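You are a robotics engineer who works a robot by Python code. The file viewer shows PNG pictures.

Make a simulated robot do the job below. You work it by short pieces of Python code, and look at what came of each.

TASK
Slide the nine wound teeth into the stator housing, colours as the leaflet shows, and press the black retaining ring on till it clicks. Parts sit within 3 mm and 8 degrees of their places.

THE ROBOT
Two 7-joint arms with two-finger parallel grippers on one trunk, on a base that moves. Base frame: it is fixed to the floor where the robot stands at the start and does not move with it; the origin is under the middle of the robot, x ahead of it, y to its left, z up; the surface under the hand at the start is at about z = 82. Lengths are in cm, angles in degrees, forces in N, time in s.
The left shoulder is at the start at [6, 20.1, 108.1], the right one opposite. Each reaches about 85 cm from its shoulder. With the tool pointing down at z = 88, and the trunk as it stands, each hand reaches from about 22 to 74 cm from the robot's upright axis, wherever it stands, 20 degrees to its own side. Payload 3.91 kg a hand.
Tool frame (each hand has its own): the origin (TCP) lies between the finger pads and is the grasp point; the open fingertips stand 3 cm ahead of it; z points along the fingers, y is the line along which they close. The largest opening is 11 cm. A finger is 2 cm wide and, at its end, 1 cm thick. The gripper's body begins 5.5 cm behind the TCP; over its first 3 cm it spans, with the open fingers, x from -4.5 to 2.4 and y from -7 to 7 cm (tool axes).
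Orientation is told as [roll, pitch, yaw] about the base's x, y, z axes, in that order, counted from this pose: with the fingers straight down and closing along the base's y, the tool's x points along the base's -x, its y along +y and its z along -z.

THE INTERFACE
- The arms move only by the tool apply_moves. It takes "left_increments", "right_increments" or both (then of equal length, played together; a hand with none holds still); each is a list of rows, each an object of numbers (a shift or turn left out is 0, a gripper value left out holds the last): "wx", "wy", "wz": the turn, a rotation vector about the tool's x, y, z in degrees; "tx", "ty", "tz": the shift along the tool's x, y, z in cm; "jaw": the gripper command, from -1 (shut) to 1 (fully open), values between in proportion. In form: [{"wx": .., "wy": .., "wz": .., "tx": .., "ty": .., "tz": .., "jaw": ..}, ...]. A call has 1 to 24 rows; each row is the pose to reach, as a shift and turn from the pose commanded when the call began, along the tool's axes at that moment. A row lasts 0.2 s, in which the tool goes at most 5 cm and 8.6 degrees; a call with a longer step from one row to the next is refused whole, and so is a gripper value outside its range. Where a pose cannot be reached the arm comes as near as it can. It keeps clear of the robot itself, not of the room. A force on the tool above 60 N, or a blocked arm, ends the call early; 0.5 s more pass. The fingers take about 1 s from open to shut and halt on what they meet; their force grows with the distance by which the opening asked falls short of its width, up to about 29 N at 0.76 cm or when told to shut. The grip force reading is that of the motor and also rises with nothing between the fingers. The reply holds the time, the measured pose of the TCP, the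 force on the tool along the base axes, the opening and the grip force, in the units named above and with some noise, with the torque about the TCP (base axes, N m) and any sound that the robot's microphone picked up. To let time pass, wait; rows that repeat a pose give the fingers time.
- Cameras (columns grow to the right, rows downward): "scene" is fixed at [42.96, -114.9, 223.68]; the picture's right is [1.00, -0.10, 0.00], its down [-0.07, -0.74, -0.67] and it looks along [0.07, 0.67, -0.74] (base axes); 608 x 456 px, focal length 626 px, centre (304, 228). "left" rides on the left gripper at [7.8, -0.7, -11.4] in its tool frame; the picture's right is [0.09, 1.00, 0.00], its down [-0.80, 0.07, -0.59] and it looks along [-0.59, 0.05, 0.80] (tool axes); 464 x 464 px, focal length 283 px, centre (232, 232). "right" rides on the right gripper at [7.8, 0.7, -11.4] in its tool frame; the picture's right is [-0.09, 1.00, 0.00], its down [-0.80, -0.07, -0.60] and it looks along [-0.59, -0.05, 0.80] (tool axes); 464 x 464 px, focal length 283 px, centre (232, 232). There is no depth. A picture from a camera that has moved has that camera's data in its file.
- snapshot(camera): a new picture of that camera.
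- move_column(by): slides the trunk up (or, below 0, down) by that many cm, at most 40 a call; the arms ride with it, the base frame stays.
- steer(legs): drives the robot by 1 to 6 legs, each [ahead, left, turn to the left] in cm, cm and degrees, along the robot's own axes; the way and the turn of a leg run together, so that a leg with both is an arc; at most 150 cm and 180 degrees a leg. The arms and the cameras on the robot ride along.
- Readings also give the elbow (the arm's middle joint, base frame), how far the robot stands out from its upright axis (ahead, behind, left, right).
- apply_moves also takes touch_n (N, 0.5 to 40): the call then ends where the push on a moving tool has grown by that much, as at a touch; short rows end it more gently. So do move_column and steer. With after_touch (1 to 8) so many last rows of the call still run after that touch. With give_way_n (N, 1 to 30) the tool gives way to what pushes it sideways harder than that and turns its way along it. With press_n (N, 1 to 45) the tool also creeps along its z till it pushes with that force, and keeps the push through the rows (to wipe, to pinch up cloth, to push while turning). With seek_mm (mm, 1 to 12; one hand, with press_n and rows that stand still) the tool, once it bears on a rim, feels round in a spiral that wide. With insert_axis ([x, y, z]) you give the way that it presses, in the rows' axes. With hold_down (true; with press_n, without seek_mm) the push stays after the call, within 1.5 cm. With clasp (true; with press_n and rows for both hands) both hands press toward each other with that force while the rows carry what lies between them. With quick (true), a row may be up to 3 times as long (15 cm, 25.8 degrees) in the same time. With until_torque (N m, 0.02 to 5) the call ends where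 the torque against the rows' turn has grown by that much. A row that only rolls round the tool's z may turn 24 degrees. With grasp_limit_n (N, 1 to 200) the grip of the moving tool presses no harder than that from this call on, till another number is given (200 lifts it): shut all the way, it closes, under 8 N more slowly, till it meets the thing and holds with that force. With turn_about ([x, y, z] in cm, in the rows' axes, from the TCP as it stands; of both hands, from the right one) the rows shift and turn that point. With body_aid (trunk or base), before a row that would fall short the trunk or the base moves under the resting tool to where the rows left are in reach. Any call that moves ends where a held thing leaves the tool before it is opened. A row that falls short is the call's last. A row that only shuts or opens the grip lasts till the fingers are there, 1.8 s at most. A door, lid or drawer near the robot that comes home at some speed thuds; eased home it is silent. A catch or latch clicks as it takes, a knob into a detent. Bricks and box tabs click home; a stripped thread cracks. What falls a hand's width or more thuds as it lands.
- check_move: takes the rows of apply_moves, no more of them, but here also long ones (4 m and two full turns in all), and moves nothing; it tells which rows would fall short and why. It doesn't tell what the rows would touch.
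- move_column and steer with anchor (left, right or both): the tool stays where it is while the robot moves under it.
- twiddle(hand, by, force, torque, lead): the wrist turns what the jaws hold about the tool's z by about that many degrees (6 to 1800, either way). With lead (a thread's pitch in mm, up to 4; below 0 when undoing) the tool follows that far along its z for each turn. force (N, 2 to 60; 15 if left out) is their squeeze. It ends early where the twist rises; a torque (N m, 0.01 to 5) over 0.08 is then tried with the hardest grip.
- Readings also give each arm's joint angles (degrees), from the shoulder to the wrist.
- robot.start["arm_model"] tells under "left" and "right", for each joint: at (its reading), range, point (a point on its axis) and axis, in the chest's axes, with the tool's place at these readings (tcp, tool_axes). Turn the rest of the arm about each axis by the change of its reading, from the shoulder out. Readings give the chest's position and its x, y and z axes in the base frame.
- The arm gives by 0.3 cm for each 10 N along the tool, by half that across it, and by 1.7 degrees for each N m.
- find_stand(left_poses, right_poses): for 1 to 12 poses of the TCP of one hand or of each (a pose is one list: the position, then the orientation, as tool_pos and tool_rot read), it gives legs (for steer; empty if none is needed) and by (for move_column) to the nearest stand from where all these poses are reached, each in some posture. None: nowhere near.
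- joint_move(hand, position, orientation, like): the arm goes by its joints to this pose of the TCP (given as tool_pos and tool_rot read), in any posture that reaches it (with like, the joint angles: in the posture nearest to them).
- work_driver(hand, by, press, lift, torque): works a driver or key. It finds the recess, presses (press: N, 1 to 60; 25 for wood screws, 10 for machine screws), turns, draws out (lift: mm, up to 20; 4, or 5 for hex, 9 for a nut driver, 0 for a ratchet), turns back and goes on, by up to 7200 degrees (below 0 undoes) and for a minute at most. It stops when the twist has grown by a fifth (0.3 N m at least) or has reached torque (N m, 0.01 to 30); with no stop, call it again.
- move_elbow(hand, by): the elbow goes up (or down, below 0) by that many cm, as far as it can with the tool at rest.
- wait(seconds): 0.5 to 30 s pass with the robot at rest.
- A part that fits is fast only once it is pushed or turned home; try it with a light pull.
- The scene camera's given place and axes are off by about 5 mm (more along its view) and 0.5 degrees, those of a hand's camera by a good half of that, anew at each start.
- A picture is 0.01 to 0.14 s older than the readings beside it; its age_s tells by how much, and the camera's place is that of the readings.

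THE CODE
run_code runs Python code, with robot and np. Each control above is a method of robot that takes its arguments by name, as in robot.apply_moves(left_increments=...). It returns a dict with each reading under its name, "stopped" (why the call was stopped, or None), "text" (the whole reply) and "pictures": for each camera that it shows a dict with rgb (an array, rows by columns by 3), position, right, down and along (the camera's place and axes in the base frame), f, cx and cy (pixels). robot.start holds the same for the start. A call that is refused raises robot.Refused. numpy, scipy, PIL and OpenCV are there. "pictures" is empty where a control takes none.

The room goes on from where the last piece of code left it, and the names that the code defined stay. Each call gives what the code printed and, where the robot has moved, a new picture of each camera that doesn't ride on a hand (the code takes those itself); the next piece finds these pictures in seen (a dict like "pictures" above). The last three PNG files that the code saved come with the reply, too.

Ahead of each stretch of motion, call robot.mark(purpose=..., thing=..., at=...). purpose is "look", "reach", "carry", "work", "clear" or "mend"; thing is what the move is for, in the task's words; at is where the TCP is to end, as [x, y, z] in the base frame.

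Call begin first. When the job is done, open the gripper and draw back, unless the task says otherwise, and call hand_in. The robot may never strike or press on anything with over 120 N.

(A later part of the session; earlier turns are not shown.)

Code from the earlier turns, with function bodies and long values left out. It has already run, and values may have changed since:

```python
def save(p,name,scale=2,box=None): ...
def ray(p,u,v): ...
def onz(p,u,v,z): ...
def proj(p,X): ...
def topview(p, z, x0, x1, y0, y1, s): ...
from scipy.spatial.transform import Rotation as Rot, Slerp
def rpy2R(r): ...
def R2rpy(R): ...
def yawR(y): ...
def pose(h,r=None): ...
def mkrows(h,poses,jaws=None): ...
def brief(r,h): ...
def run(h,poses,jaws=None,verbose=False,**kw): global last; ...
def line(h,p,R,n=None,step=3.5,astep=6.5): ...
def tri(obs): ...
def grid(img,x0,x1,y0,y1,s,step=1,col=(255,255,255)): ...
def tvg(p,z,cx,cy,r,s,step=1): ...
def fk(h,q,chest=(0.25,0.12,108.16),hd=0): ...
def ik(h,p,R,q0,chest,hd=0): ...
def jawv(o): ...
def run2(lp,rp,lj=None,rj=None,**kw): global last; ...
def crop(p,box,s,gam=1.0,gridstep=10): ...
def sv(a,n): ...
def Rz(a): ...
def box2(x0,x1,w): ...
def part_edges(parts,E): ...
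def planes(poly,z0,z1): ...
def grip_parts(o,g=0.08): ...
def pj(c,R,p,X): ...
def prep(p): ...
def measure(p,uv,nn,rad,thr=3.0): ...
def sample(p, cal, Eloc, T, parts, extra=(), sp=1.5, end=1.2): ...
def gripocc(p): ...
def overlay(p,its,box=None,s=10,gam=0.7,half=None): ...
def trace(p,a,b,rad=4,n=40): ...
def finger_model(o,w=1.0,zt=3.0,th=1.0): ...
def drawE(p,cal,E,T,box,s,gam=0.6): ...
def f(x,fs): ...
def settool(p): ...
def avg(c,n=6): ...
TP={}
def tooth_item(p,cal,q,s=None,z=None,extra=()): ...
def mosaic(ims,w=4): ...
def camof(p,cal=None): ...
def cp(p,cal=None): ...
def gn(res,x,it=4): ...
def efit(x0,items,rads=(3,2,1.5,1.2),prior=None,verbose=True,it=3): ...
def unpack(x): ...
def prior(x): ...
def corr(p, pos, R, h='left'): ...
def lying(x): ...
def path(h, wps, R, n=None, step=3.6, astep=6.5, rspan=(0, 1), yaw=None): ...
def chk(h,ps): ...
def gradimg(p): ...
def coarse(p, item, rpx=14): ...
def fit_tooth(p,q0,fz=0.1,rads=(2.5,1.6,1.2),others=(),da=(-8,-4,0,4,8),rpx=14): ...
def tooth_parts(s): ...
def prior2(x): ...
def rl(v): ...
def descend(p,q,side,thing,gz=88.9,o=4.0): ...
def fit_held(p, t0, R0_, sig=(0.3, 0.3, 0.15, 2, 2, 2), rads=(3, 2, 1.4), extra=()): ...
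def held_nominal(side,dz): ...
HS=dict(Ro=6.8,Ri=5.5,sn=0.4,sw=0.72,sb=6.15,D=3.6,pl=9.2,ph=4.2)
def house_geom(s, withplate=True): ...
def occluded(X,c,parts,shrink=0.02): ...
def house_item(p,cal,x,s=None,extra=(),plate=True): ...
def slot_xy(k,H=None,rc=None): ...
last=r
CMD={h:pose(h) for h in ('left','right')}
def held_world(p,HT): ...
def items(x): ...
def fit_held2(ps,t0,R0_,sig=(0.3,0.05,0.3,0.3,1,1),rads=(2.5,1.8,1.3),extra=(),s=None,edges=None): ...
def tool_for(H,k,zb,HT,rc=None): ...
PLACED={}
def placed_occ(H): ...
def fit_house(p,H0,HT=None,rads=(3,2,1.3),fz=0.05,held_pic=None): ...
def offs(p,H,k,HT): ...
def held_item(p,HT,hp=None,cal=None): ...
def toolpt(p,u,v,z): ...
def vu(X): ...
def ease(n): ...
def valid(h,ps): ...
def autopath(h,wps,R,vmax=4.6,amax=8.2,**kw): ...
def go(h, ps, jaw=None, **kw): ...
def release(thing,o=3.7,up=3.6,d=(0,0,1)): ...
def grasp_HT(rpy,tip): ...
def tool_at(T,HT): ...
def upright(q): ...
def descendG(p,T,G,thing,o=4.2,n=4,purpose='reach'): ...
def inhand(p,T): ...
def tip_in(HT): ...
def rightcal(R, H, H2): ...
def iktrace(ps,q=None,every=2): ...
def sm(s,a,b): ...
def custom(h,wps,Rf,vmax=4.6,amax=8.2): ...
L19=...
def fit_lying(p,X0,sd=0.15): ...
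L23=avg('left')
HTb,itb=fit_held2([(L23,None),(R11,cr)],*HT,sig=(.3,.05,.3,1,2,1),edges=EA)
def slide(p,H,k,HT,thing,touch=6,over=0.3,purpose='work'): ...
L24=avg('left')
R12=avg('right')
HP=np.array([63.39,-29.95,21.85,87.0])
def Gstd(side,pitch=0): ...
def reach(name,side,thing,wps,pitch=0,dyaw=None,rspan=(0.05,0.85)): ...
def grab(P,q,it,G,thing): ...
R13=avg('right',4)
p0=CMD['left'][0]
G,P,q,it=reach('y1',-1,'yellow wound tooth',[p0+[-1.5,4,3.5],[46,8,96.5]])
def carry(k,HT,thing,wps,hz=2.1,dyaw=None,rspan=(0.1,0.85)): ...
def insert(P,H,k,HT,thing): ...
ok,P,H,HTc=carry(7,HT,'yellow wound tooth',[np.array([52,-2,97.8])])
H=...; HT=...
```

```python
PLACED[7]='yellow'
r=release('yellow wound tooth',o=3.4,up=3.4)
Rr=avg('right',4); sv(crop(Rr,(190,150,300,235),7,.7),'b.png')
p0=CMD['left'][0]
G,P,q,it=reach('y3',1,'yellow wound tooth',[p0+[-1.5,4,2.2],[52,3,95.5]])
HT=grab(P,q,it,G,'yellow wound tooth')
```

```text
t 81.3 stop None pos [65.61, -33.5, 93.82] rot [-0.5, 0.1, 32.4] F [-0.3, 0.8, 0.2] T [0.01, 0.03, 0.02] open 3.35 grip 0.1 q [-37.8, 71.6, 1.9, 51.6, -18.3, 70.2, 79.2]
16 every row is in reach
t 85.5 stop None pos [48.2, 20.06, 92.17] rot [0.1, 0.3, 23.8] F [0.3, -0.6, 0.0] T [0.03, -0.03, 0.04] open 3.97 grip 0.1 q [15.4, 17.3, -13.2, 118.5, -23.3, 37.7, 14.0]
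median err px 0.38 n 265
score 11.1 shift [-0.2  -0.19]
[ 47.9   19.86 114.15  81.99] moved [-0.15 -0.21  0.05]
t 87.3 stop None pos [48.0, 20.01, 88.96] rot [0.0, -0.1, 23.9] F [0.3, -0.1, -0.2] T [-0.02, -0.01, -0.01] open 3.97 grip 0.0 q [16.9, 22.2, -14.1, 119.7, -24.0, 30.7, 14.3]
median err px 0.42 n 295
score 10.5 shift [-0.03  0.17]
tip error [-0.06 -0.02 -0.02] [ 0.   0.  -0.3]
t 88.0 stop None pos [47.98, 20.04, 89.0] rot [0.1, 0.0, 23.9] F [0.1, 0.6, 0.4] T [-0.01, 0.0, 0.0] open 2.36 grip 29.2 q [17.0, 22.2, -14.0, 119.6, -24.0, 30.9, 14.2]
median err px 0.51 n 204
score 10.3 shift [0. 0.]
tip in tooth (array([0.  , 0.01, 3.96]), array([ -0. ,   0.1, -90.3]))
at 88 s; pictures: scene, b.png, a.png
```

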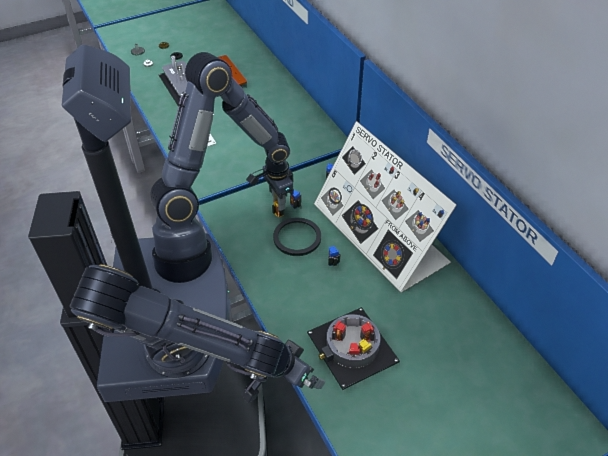

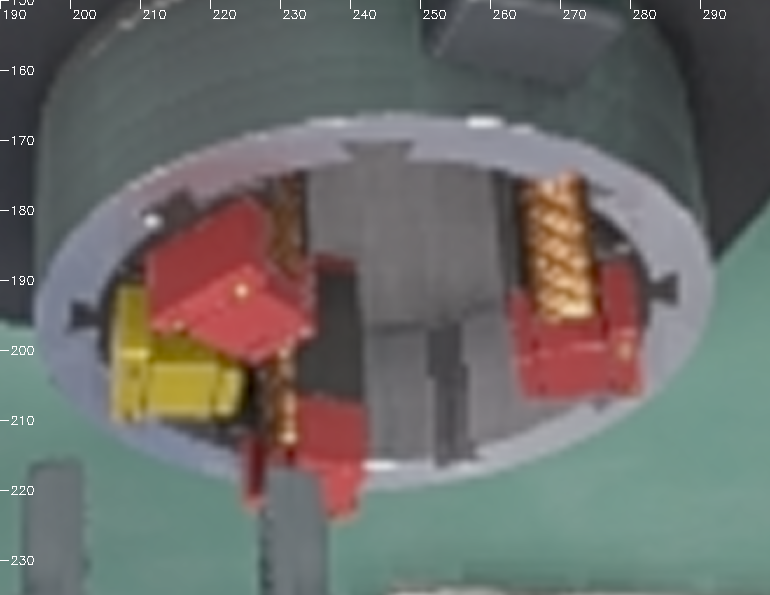

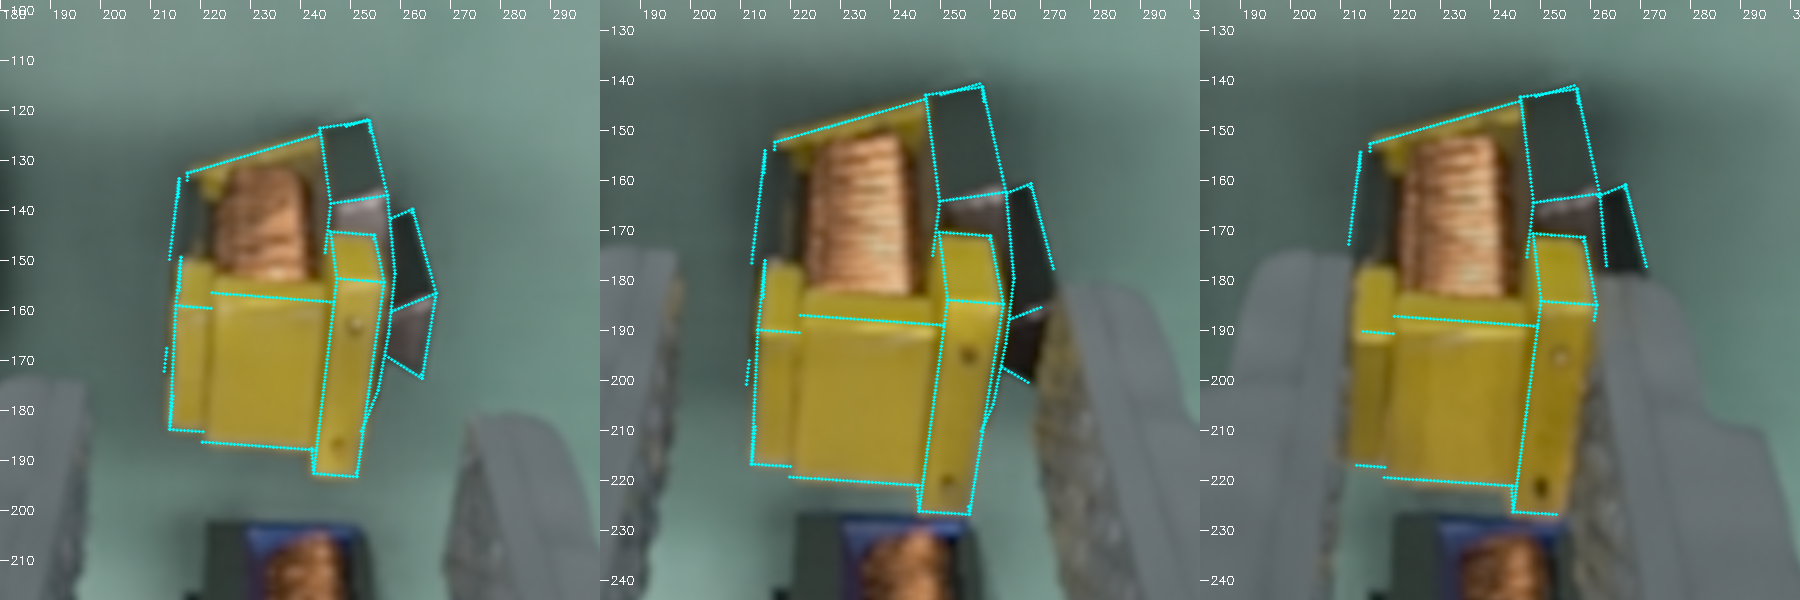

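```python
ok,P,H,HTc=carry(1,HT,'yellow wound tooth',[np.array([56,-2,97.8])])
if ok:
    HT=((HT[0]+HTc[0])/2,HT[1]); P2,H,d=insert(P,H,1,HT,'yellow wound tooth')
```

```text
15 every row is in reach
t 92.2 stop None pos [65.33, -26.3, 96.12] rot [0.0, 0.3, -28.5] F [0.0, -0.4, -1.8] T [0.01, -0.01, 0.02] open 2.36 grip 28.8 q [-28.4, 61.3, 10.7, 65.4, -27.8, 68.6, 19.8]
median err px 0.2 n 623
house [ 63.38 -29.96  21.92  87.01] sd [0.   0.   0.06 0.01]
median err px 0.36 n 205
held delta [-0.   -0.02  0.    0.01  0.01  0.  ] sd [0.01 0.   0.   0.06 0.06 0.09] origin [-0.02 -0.02  6.96]
tooth vs slot: radial,tangential,foot above rim [0.12 0.06 2.04] angles [0.3 0.  0. ]
t 95.6 stop stopped in row 11 (left hand): the force on the tool changed by as much as was asked; the commanded pose now lies on the row's line, as far along as the tool got pos [65.26, -26.46, 90.33] rot [0.0, 0.3, -28.5] F [-0.1, -1.2, -0.6] T [-0.02, -0.05, 0.0] open 2.36 grip 28.8 q [-26.6, 66.4, 10.6, 67.0, -30.4, 62.2, 21.4]
went down 5.79 of 5.66
[]
median err px 0.29 n 744
house [ 63.54 -29.94  21.74  86.91] sd [0.   0.   0.04 0.01]
tooth vs slot: radial,tangential,foot above rim [-0.   -0.01 -3.64] angles [0.3 0.  0. ]
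at 96 s; pictures: scene, a.png, b.png
```

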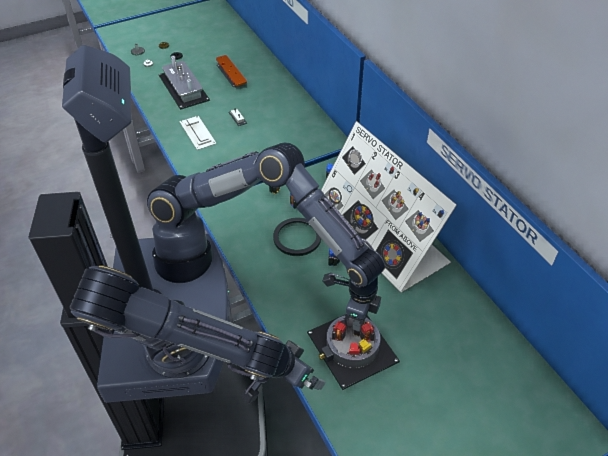

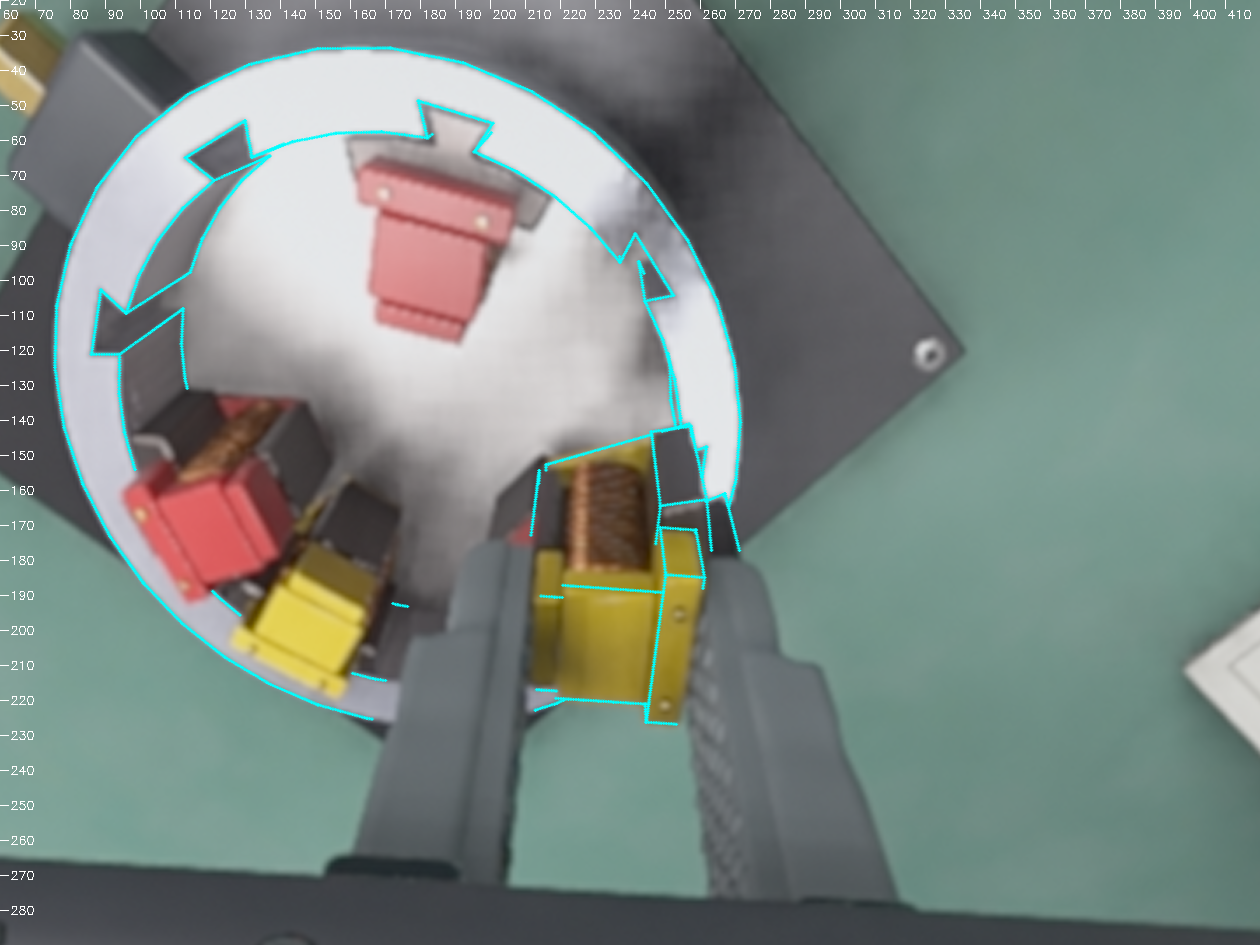

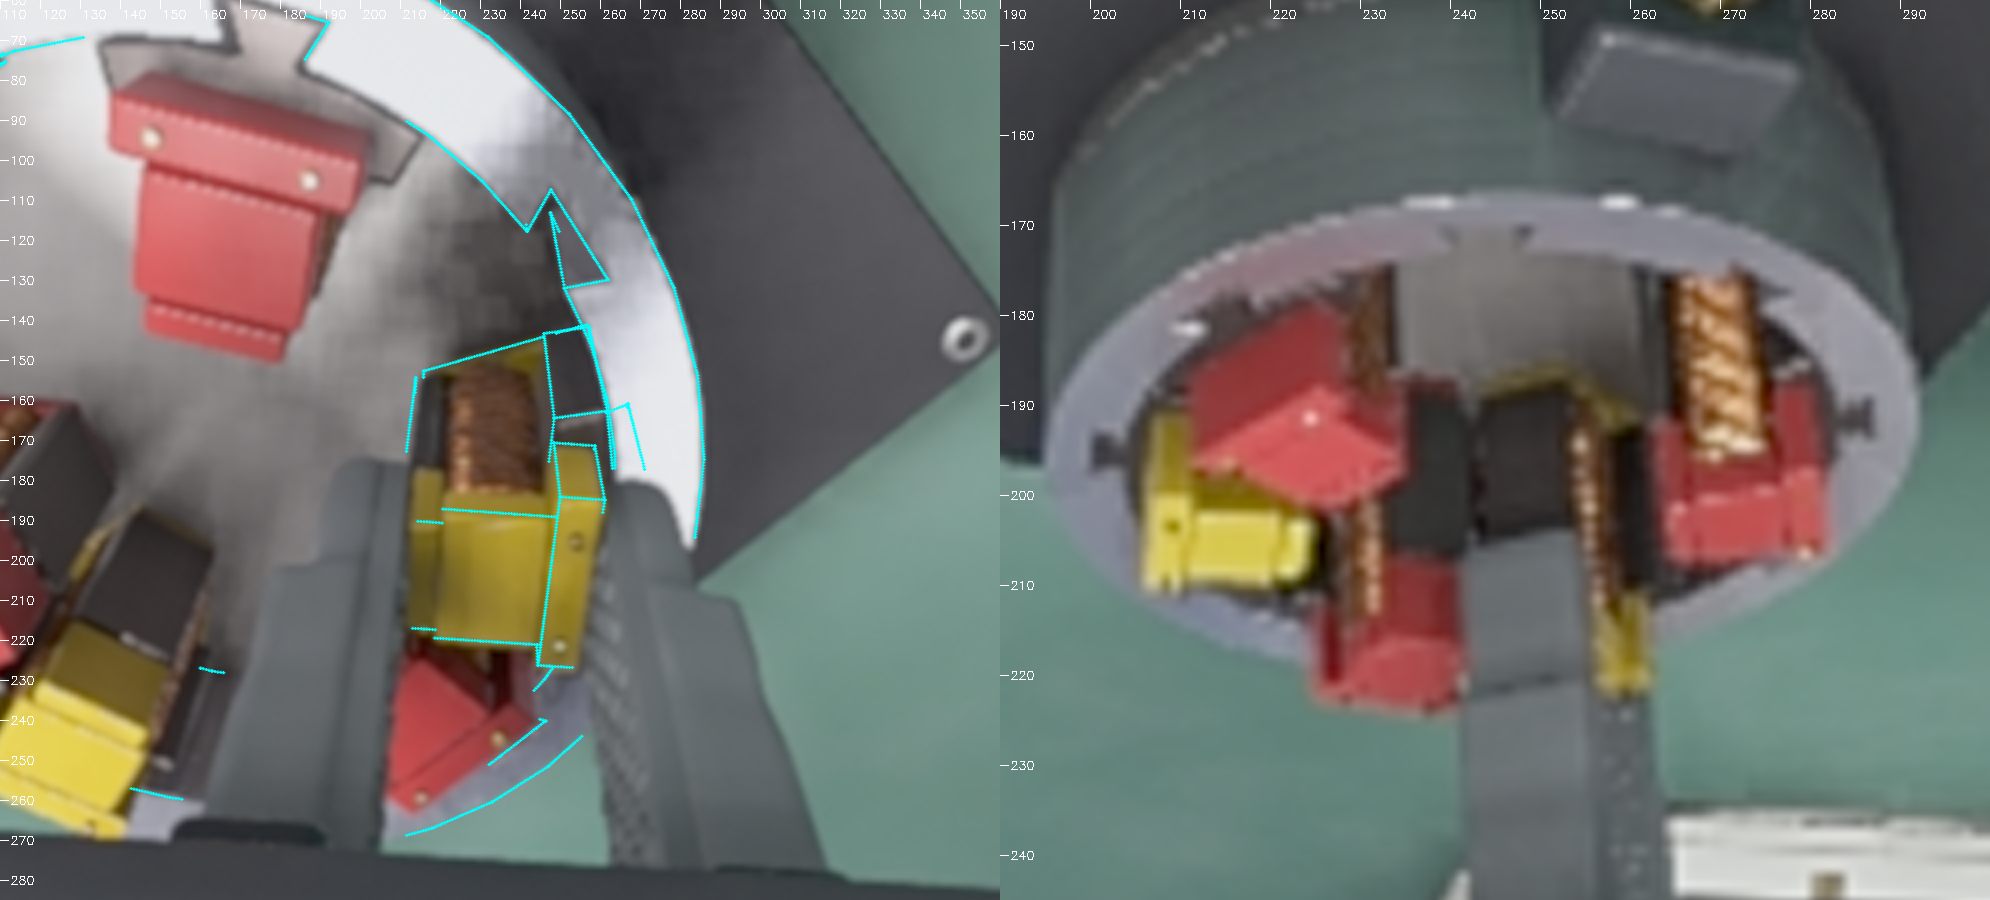

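```python
PLACED[1]='yellow'
r=release('yellow wound tooth',o=3.4,up=3.4)
Rr=avg('right',4); sv(crop(Rr,(190,150,300,235),7,.7),'b.png')
p0=CMD['left'][0]
G,P,q,it=reach('y2',-1,'yellow wound tooth',[p0+[-1.5,4,2.2],[53,8,95.5]])
HT=grab(P,q,it,G,'yellow wound tooth')
```

```text
t 97.3 stop None pos [65.41, -26.39, 93.74] rot [0.2, -0.2, -28.5] F [0.0, 0.8, 0.0] T [0.01, 0.01, -0.01] open 3.33 grip 0.1 q [-27.6, 63.2, 11.1, 66.8, -29.5, 65.4, 21.1]
16 every row is in reach
t 101.6 stop None pos [47.87, 31.0, 91.89] rot [0.3, -0.2, -54.6] F [1.1, -0.4, 0.3] T [0.01, 0.02, 0.0] open 3.98 grip 0.1 q [45.1, 20.4, 4.2, 105.2, -24.0, 43.2, -80.0]
median err px 0.39 n 277
score 11.1 shift [ 0.04 -0.05]
[  47.62   30.88 -145.1    81.98] moved [ 0.09 -0.08 -0.79]
t 103.2 stop None pos [47.55, 30.76, 88.82] rot [-0.2, 0.2, -55.1] F [-0.4, -0.2, 0.2] T [-0.04, 0.0, 0.02] open 3.98 grip 0.0 q [44.9, 24.3, 2.9, 106.1, -26.0, 39.0, -78.6]
median err px 0.41 n 316
score 10.9 shift [-0.24 -0.05]
tip error [ 0.02  0.15 -0.05] [-0.2 -0.4 -0.1]
t 104.1 stop None pos [47.48, 30.86, 88.9] rot [-0.3, 0.3, -54.9] F [0.7, -0.3, 0.6] T [0.01, -0.01, 0.04] open 2.36 grip 29.0 q [45.1, 24.3, 2.9, 105.8, -25.9, 39.2, -78.9]
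median err px 0.49 n 211
score 10.5 shift [0. 0.]
tip in tooth (array([0.  , 0.05, 3.8 ]), array([-0.4,  0.1, 90. ]))
at 104 s; pictures: scene, b.png, a.png
```

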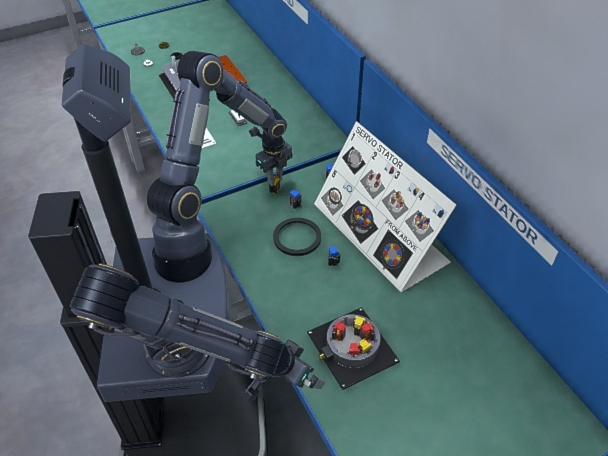

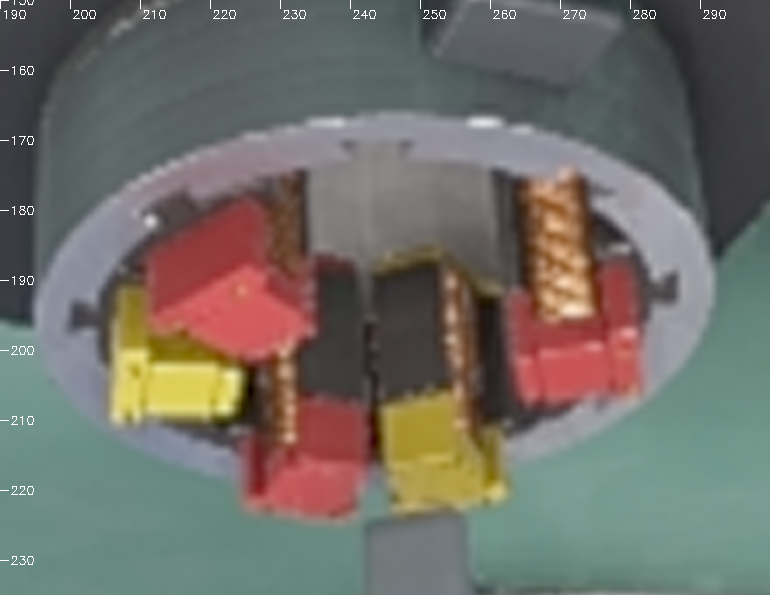

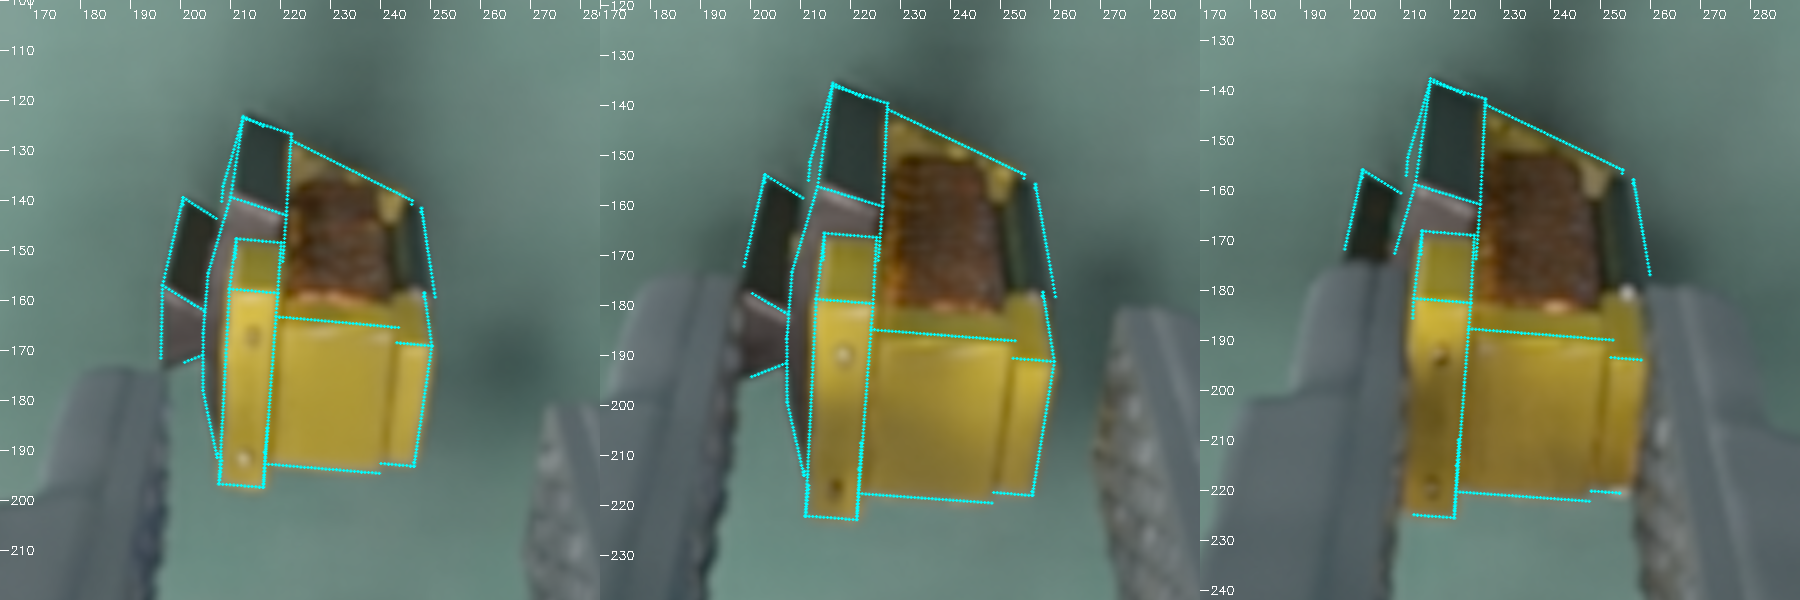

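```python
def setz(HT,z):
    c=np.array([7.6,-0.87,-10.75]); X=HT[0]+HT[1]@[0,0,2.5]; d=X-c
    return (HT[0]+d*(z-HT[0][2])/d[2],HT[1])
HT=setz(HT,6.87); print(HT[0])
ok,P,H,HTc=carry(4,HT,'yellow wound tooth',[np.array([52,0,97.8])])
if ok:
    HT=((HT[0]+HTc[0])/2,HT[1]); P2,H,d=insert(P,H,4,HT,'yellow wound tooth')
```

```text
[0.00122893 0.03018862 6.87      ]
18 every row is in reach
t 108.7 stop None pos [59.47, -29.99, 95.99] rot [-0.2, -0.1, -88.2] F [-0.2, -0.1, -2.3] T [0.03, 0.01, 0.0] open 2.35 grip 29.0 q [-27.2, 61.3, 24.0, 73.2, -38.7, 68.6, -25.1]
median err px 0.21 n 609
house [ 63.39 -30.    21.9   87.1 ] sd [0.   0.   0.06 0.01]
median err px 0.54 n 189
held delta [-0.04 -0.01 -0.   -0.05 -0.01  0.02] sd [0.01 0.   0.   0.06 0.06 0.09] origin [-0.04  0.03  6.87]
tooth vs slot: radial,tangential,foot above rim [-0.1  -0.02  2.07] angles [ 0.2  0.1 -0. ]
t 111.8 stop None pos [59.35, -30.12, 90.27] rot [-0.1, 0.2, -88.2] F [1.0, 0.3, 3.7] T [0.05, 0.01, -0.01] open 2.35 grip 28.8 q [-26.6, 66.3, 21.4, 75.1, -41.0, 61.7, -23.6]
went down 5.72 of 5.69
[]
median err px 0.24 n 645
house [ 63.4  -30.08  21.91  86.94] sd [0.   0.   0.04 0.  ]
tooth vs slot: radial,tangential,foot above rim [-0.05 -0.05 -3.63] angles [-0.   0.2 -0.1]
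at 112 s; pictures: scene, a.png, b.png
```

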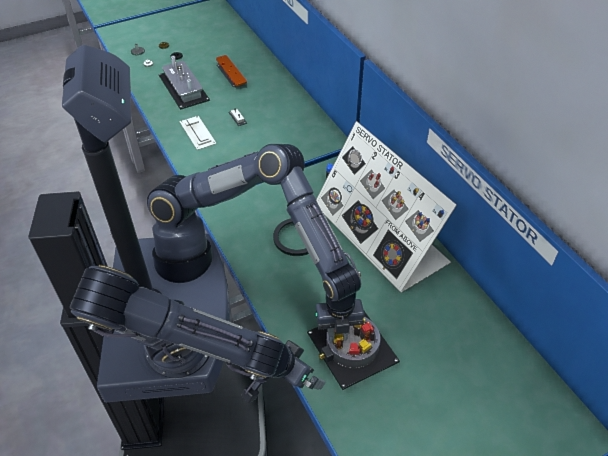

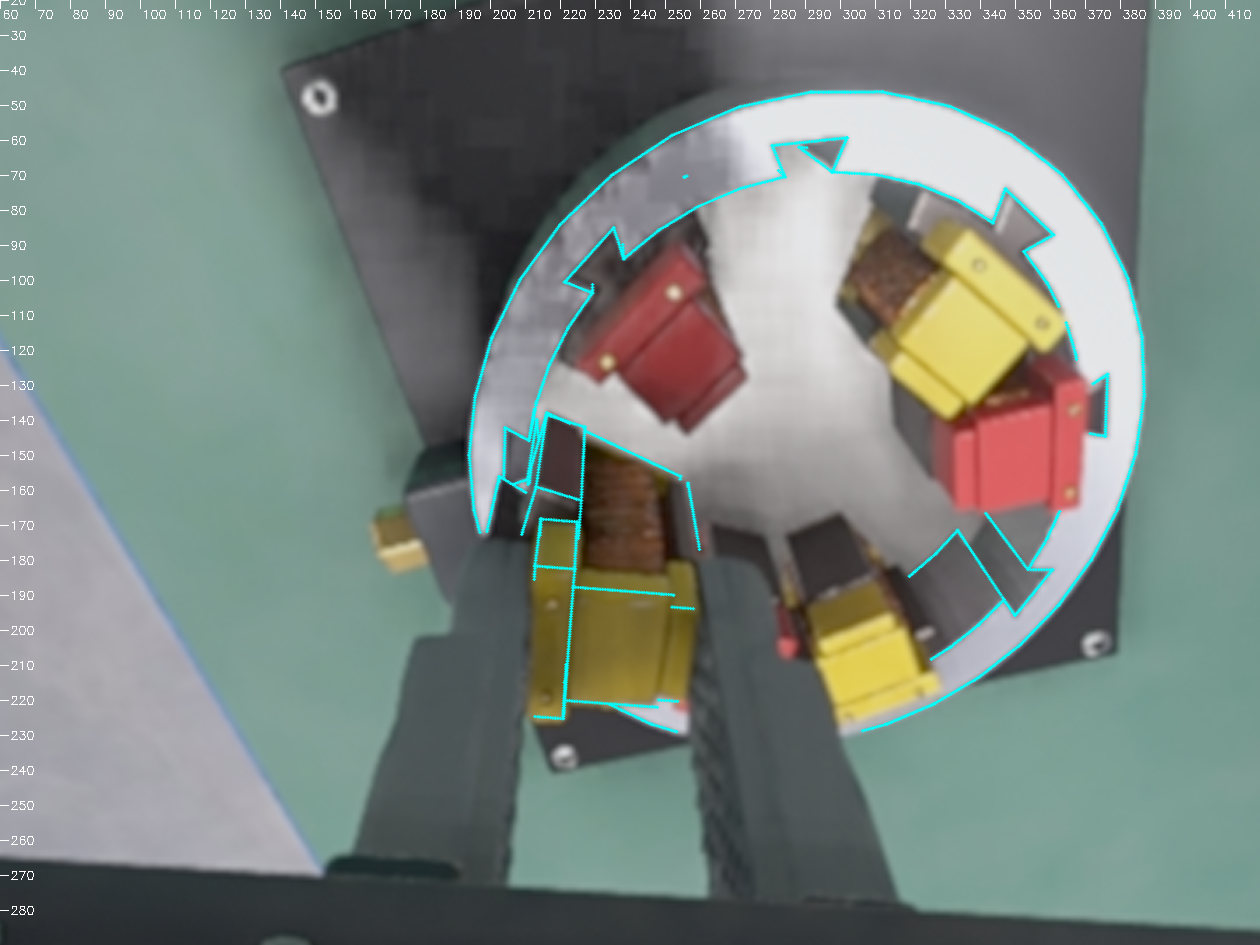

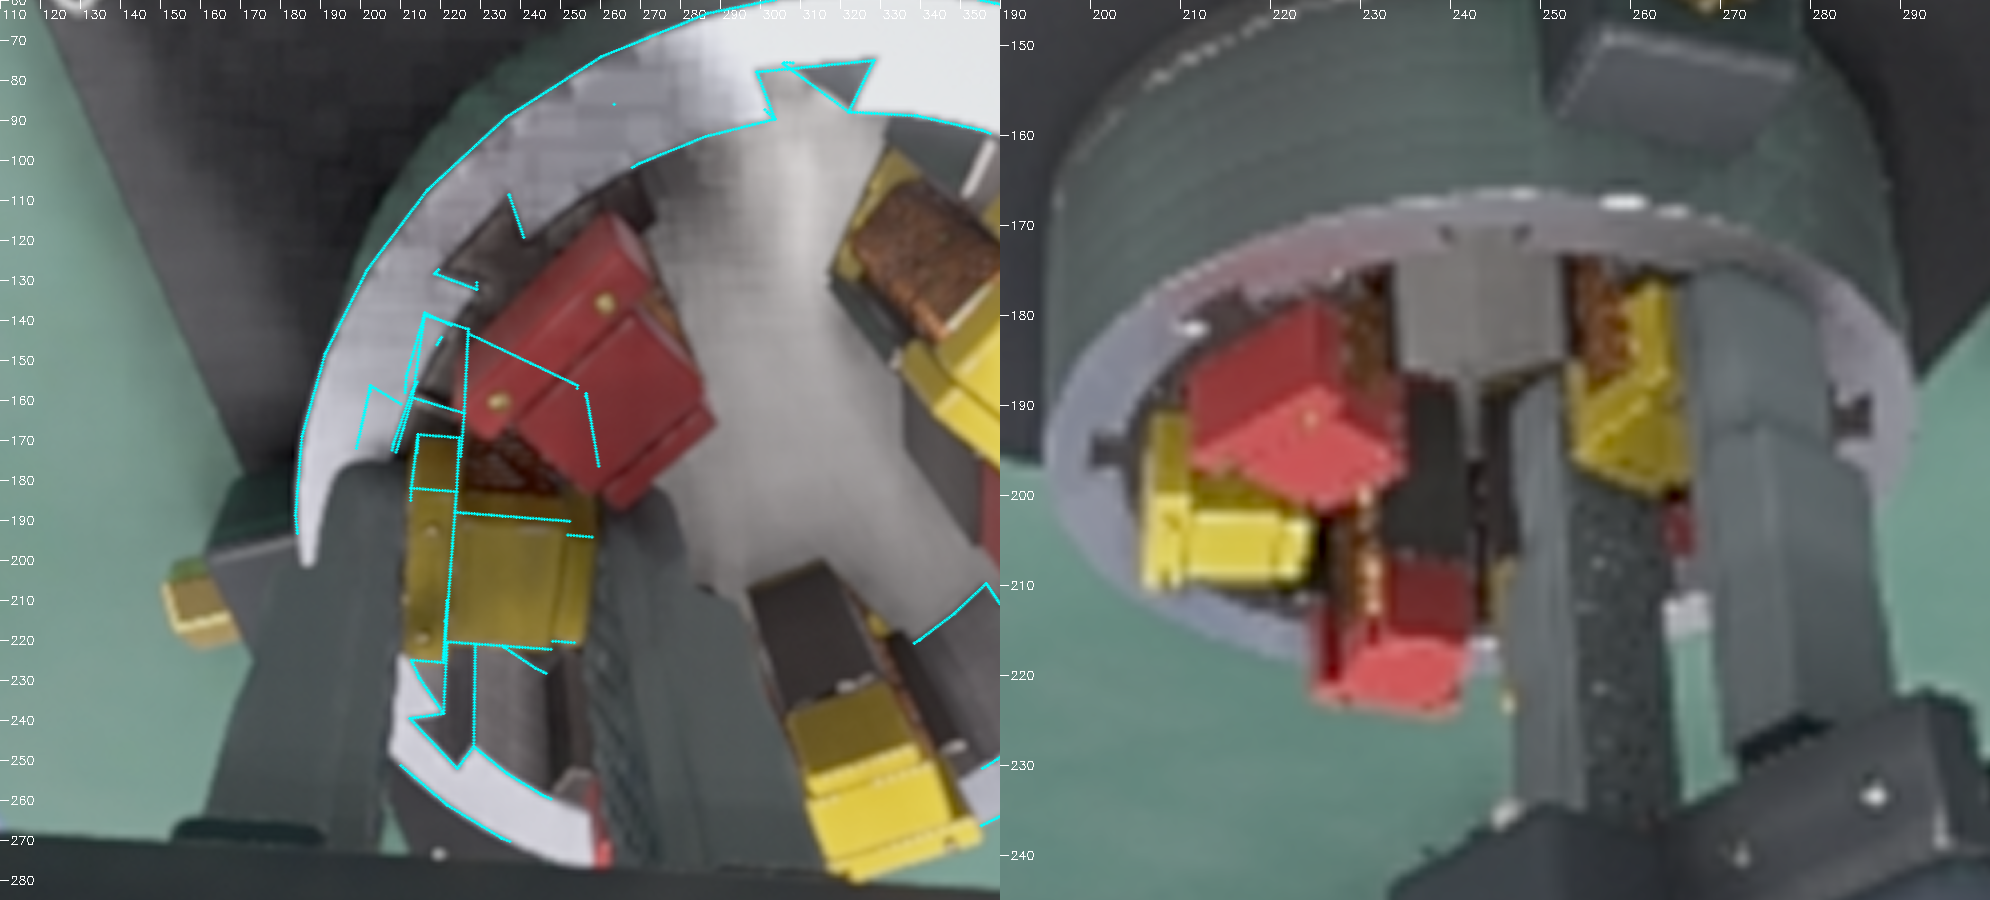

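```python
PLACED[4]='yellow'
r=release('yellow wound tooth',o=3.4,up=3.4)
Rr=avg('right',4); sv(crop(Rr,(190,150,300,235),7,.7),'b.png')
q,it=fit_tooth(L19,TP['b2'],fz=0.01,da=(-3,0,3),rpx=6); print(q)
p0=CMD['left'][0]
G,P,q,it=reach('b2',1,'blue wound tooth',[p0+[-1,4,2.2],[53,16,96.5],[57.5,32.5,96.5]],pitch=-5,rspan=(0.05,0.7))
HT=grab(P,q,it,G,'blue wound tooth')
```

```text
t 113.8 stop None pos [59.4, -30.07, 93.55] rot [-0.2, 0.1, -88.2] F [0.0, 0.7, -0.1] T [0.03, 0.03, 0.01] open 3.35 grip 0.1 q [-27.1, 63.3, 22.5, 74.3, -39.3, 65.2, -24.6]
median err px 0.42 n 364
score 10.4 shift [ 0.25 -0.36]
[65.777919   34.3560291  56.85051537 81.98480822]
19 every row is in reach
t 118.1 stop None pos [65.71, 34.84, 91.89] rot [-0.2, -4.9, -30.2] F [0.7, -0.3, 0.6] T [0.02, -0.02, 0.01] open 3.95 grip 0.2 q [36.6, 43.4, 5.8, 64.3, -18.6, 60.4, -56.3]
median err px 0.36 n 307
score 10.5 shift [ 0.02 -0.29]
[65.75 34.45 56.22 81.98] moved [ 0.02 -0.26 -3.79]
t 120.3 stop None pos [65.7, 34.54, 88.94] rot [-0.2, -5.2, -33.6] F [0.0, 0.2, -0.2] T [-0.01, 0.01, 0.01] open 3.95 grip 0.0 q [37.6, 45.9, 6.2, 65.3, -19.3, 57.0, -59.4]
median err px 0.33 n 302
score 10.5 shift [0. 0.]
tip error [ 0.03 -0.16 -0.14] [-0.1  0.2  0.4]
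t 121.2 stop None pos [65.35, 34.53, 88.99] rot [-0.1, -5.6, -34.2] F [-0.1, -0.3, -0.2] T [-0.02, 0.07, 0.02] open 2.34 grip 28.8 q [38.0, 45.6, 6.5, 65.8, -19.1, 56.6, -60.1]
median err px 0.3 n 210
score 9.8 shift [-0.11  0.06]
tip in tooth (array([ 0.03, -0.02,  3.92]), array([ -0. ,  -5.6, -89.9]))
at 121 s; pictures: scene, b.png, a.png
```

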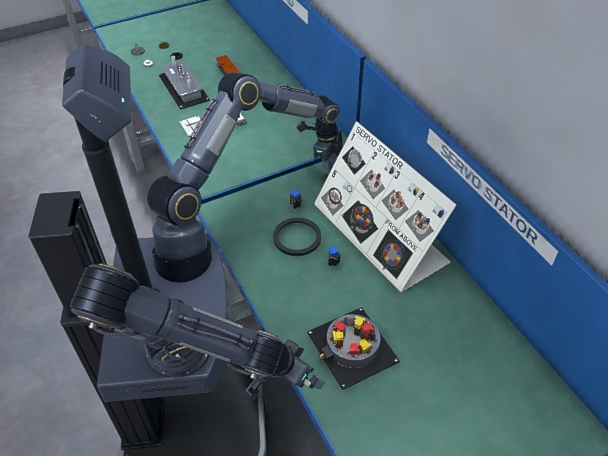

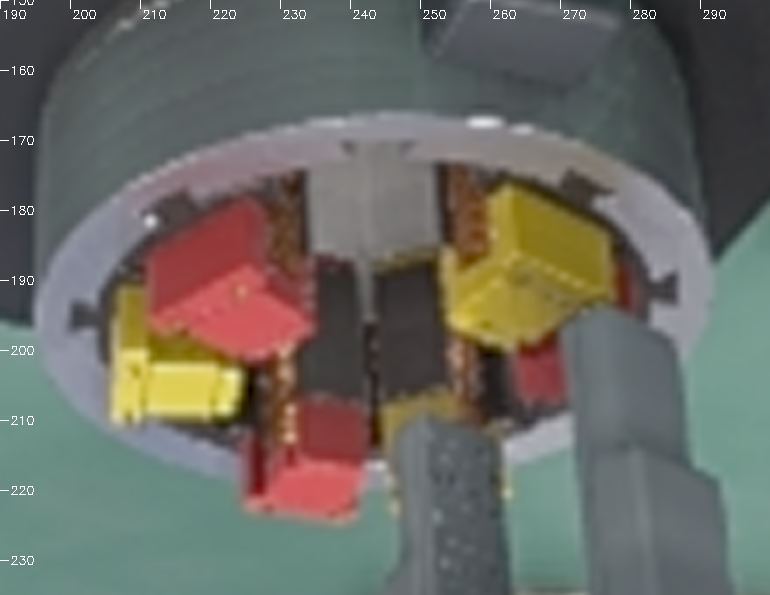

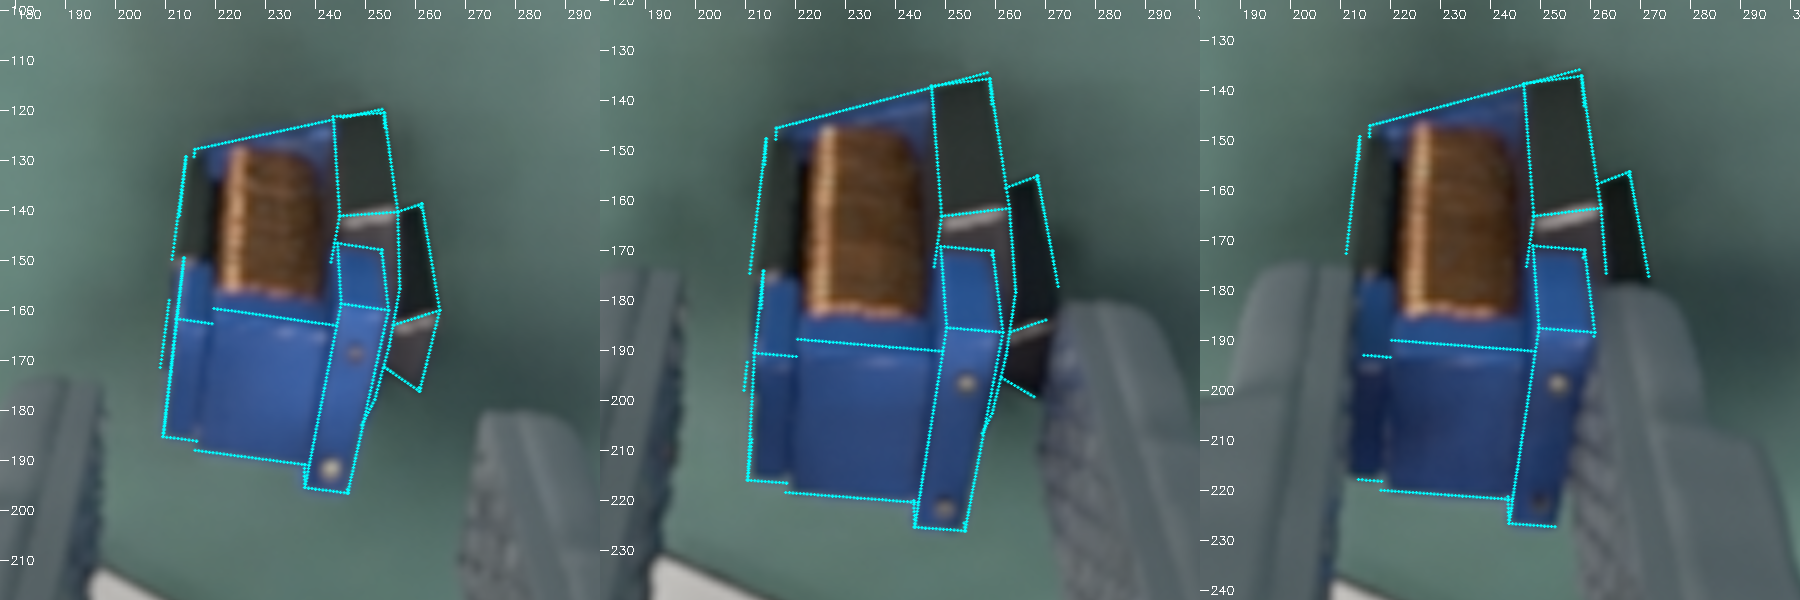

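```python
ok,P,H,HTc=carry(2,HT,'blue wound tooth',[np.array([56,31,97.8]),np.array([54,8,97.8])],rspan=(0.28,0.85))
if ok:
    HT=((HT[0]+HTc[0])/2,HTc[1]); P2,H,d=insert(P,H,2,HT,'blue wound tooth')
```

```text
19 every row is in reach
t 126.0 stop None pos [62.38, -26.17, 95.85] rot [-0.1, -5.6, 11.5] F [-0.1, 0.4, -1.5] T [0.01, 0.0, 0.01] open 2.34 grip 29.1 q [-33.3, 55.8, 6.2, 77.6, -29.8, 59.1, 66.2]
median err px 0.2 n 582
house [ 63.44 -29.83  21.8   86.86] sd [0.   0.   0.06 0.01]
median err px 0.48 n 214
held delta [-0.02 -0.    0.    0.   -0.01 -0.01] sd [0.01 0.   0.   0.06 0.06 0.09] origin [ 0.38 -0.03  6.9 ]
tooth vs slot: radial,tangential,foot above rim [-0.13  0.01  1.97] angles [-0.1  0.1 -0.2]
t 128.0 stop stopped in row 6 (left hand): the force on the tool changed by as much as was asked; the commanded pose now lies on the row's line, as far along as the tool got pos [62.33, -25.87, 93.82] rot [0.0, -5.5, 12.0] F [-0.6, -0.5, -0.5] T [-0.02, -0.03, -0.02] open 2.34 grip 29.1 q [-33.1, 57.6, 5.2, 78.8, -30.3, 56.0, 67.3]
went down 2.03 of 5.59
[]
median err px 0.23 n 701
house [ 63.48 -29.96  21.84  87.04] sd [0.   0.   0.04 0.01]
tooth vs slot: radial,tangential,foot above rim [ 0.08 -0.02 -0.2 ] angles [-0.2 -0.   0.2]
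at 128 s; pictures: scene, a.png, b.png
```

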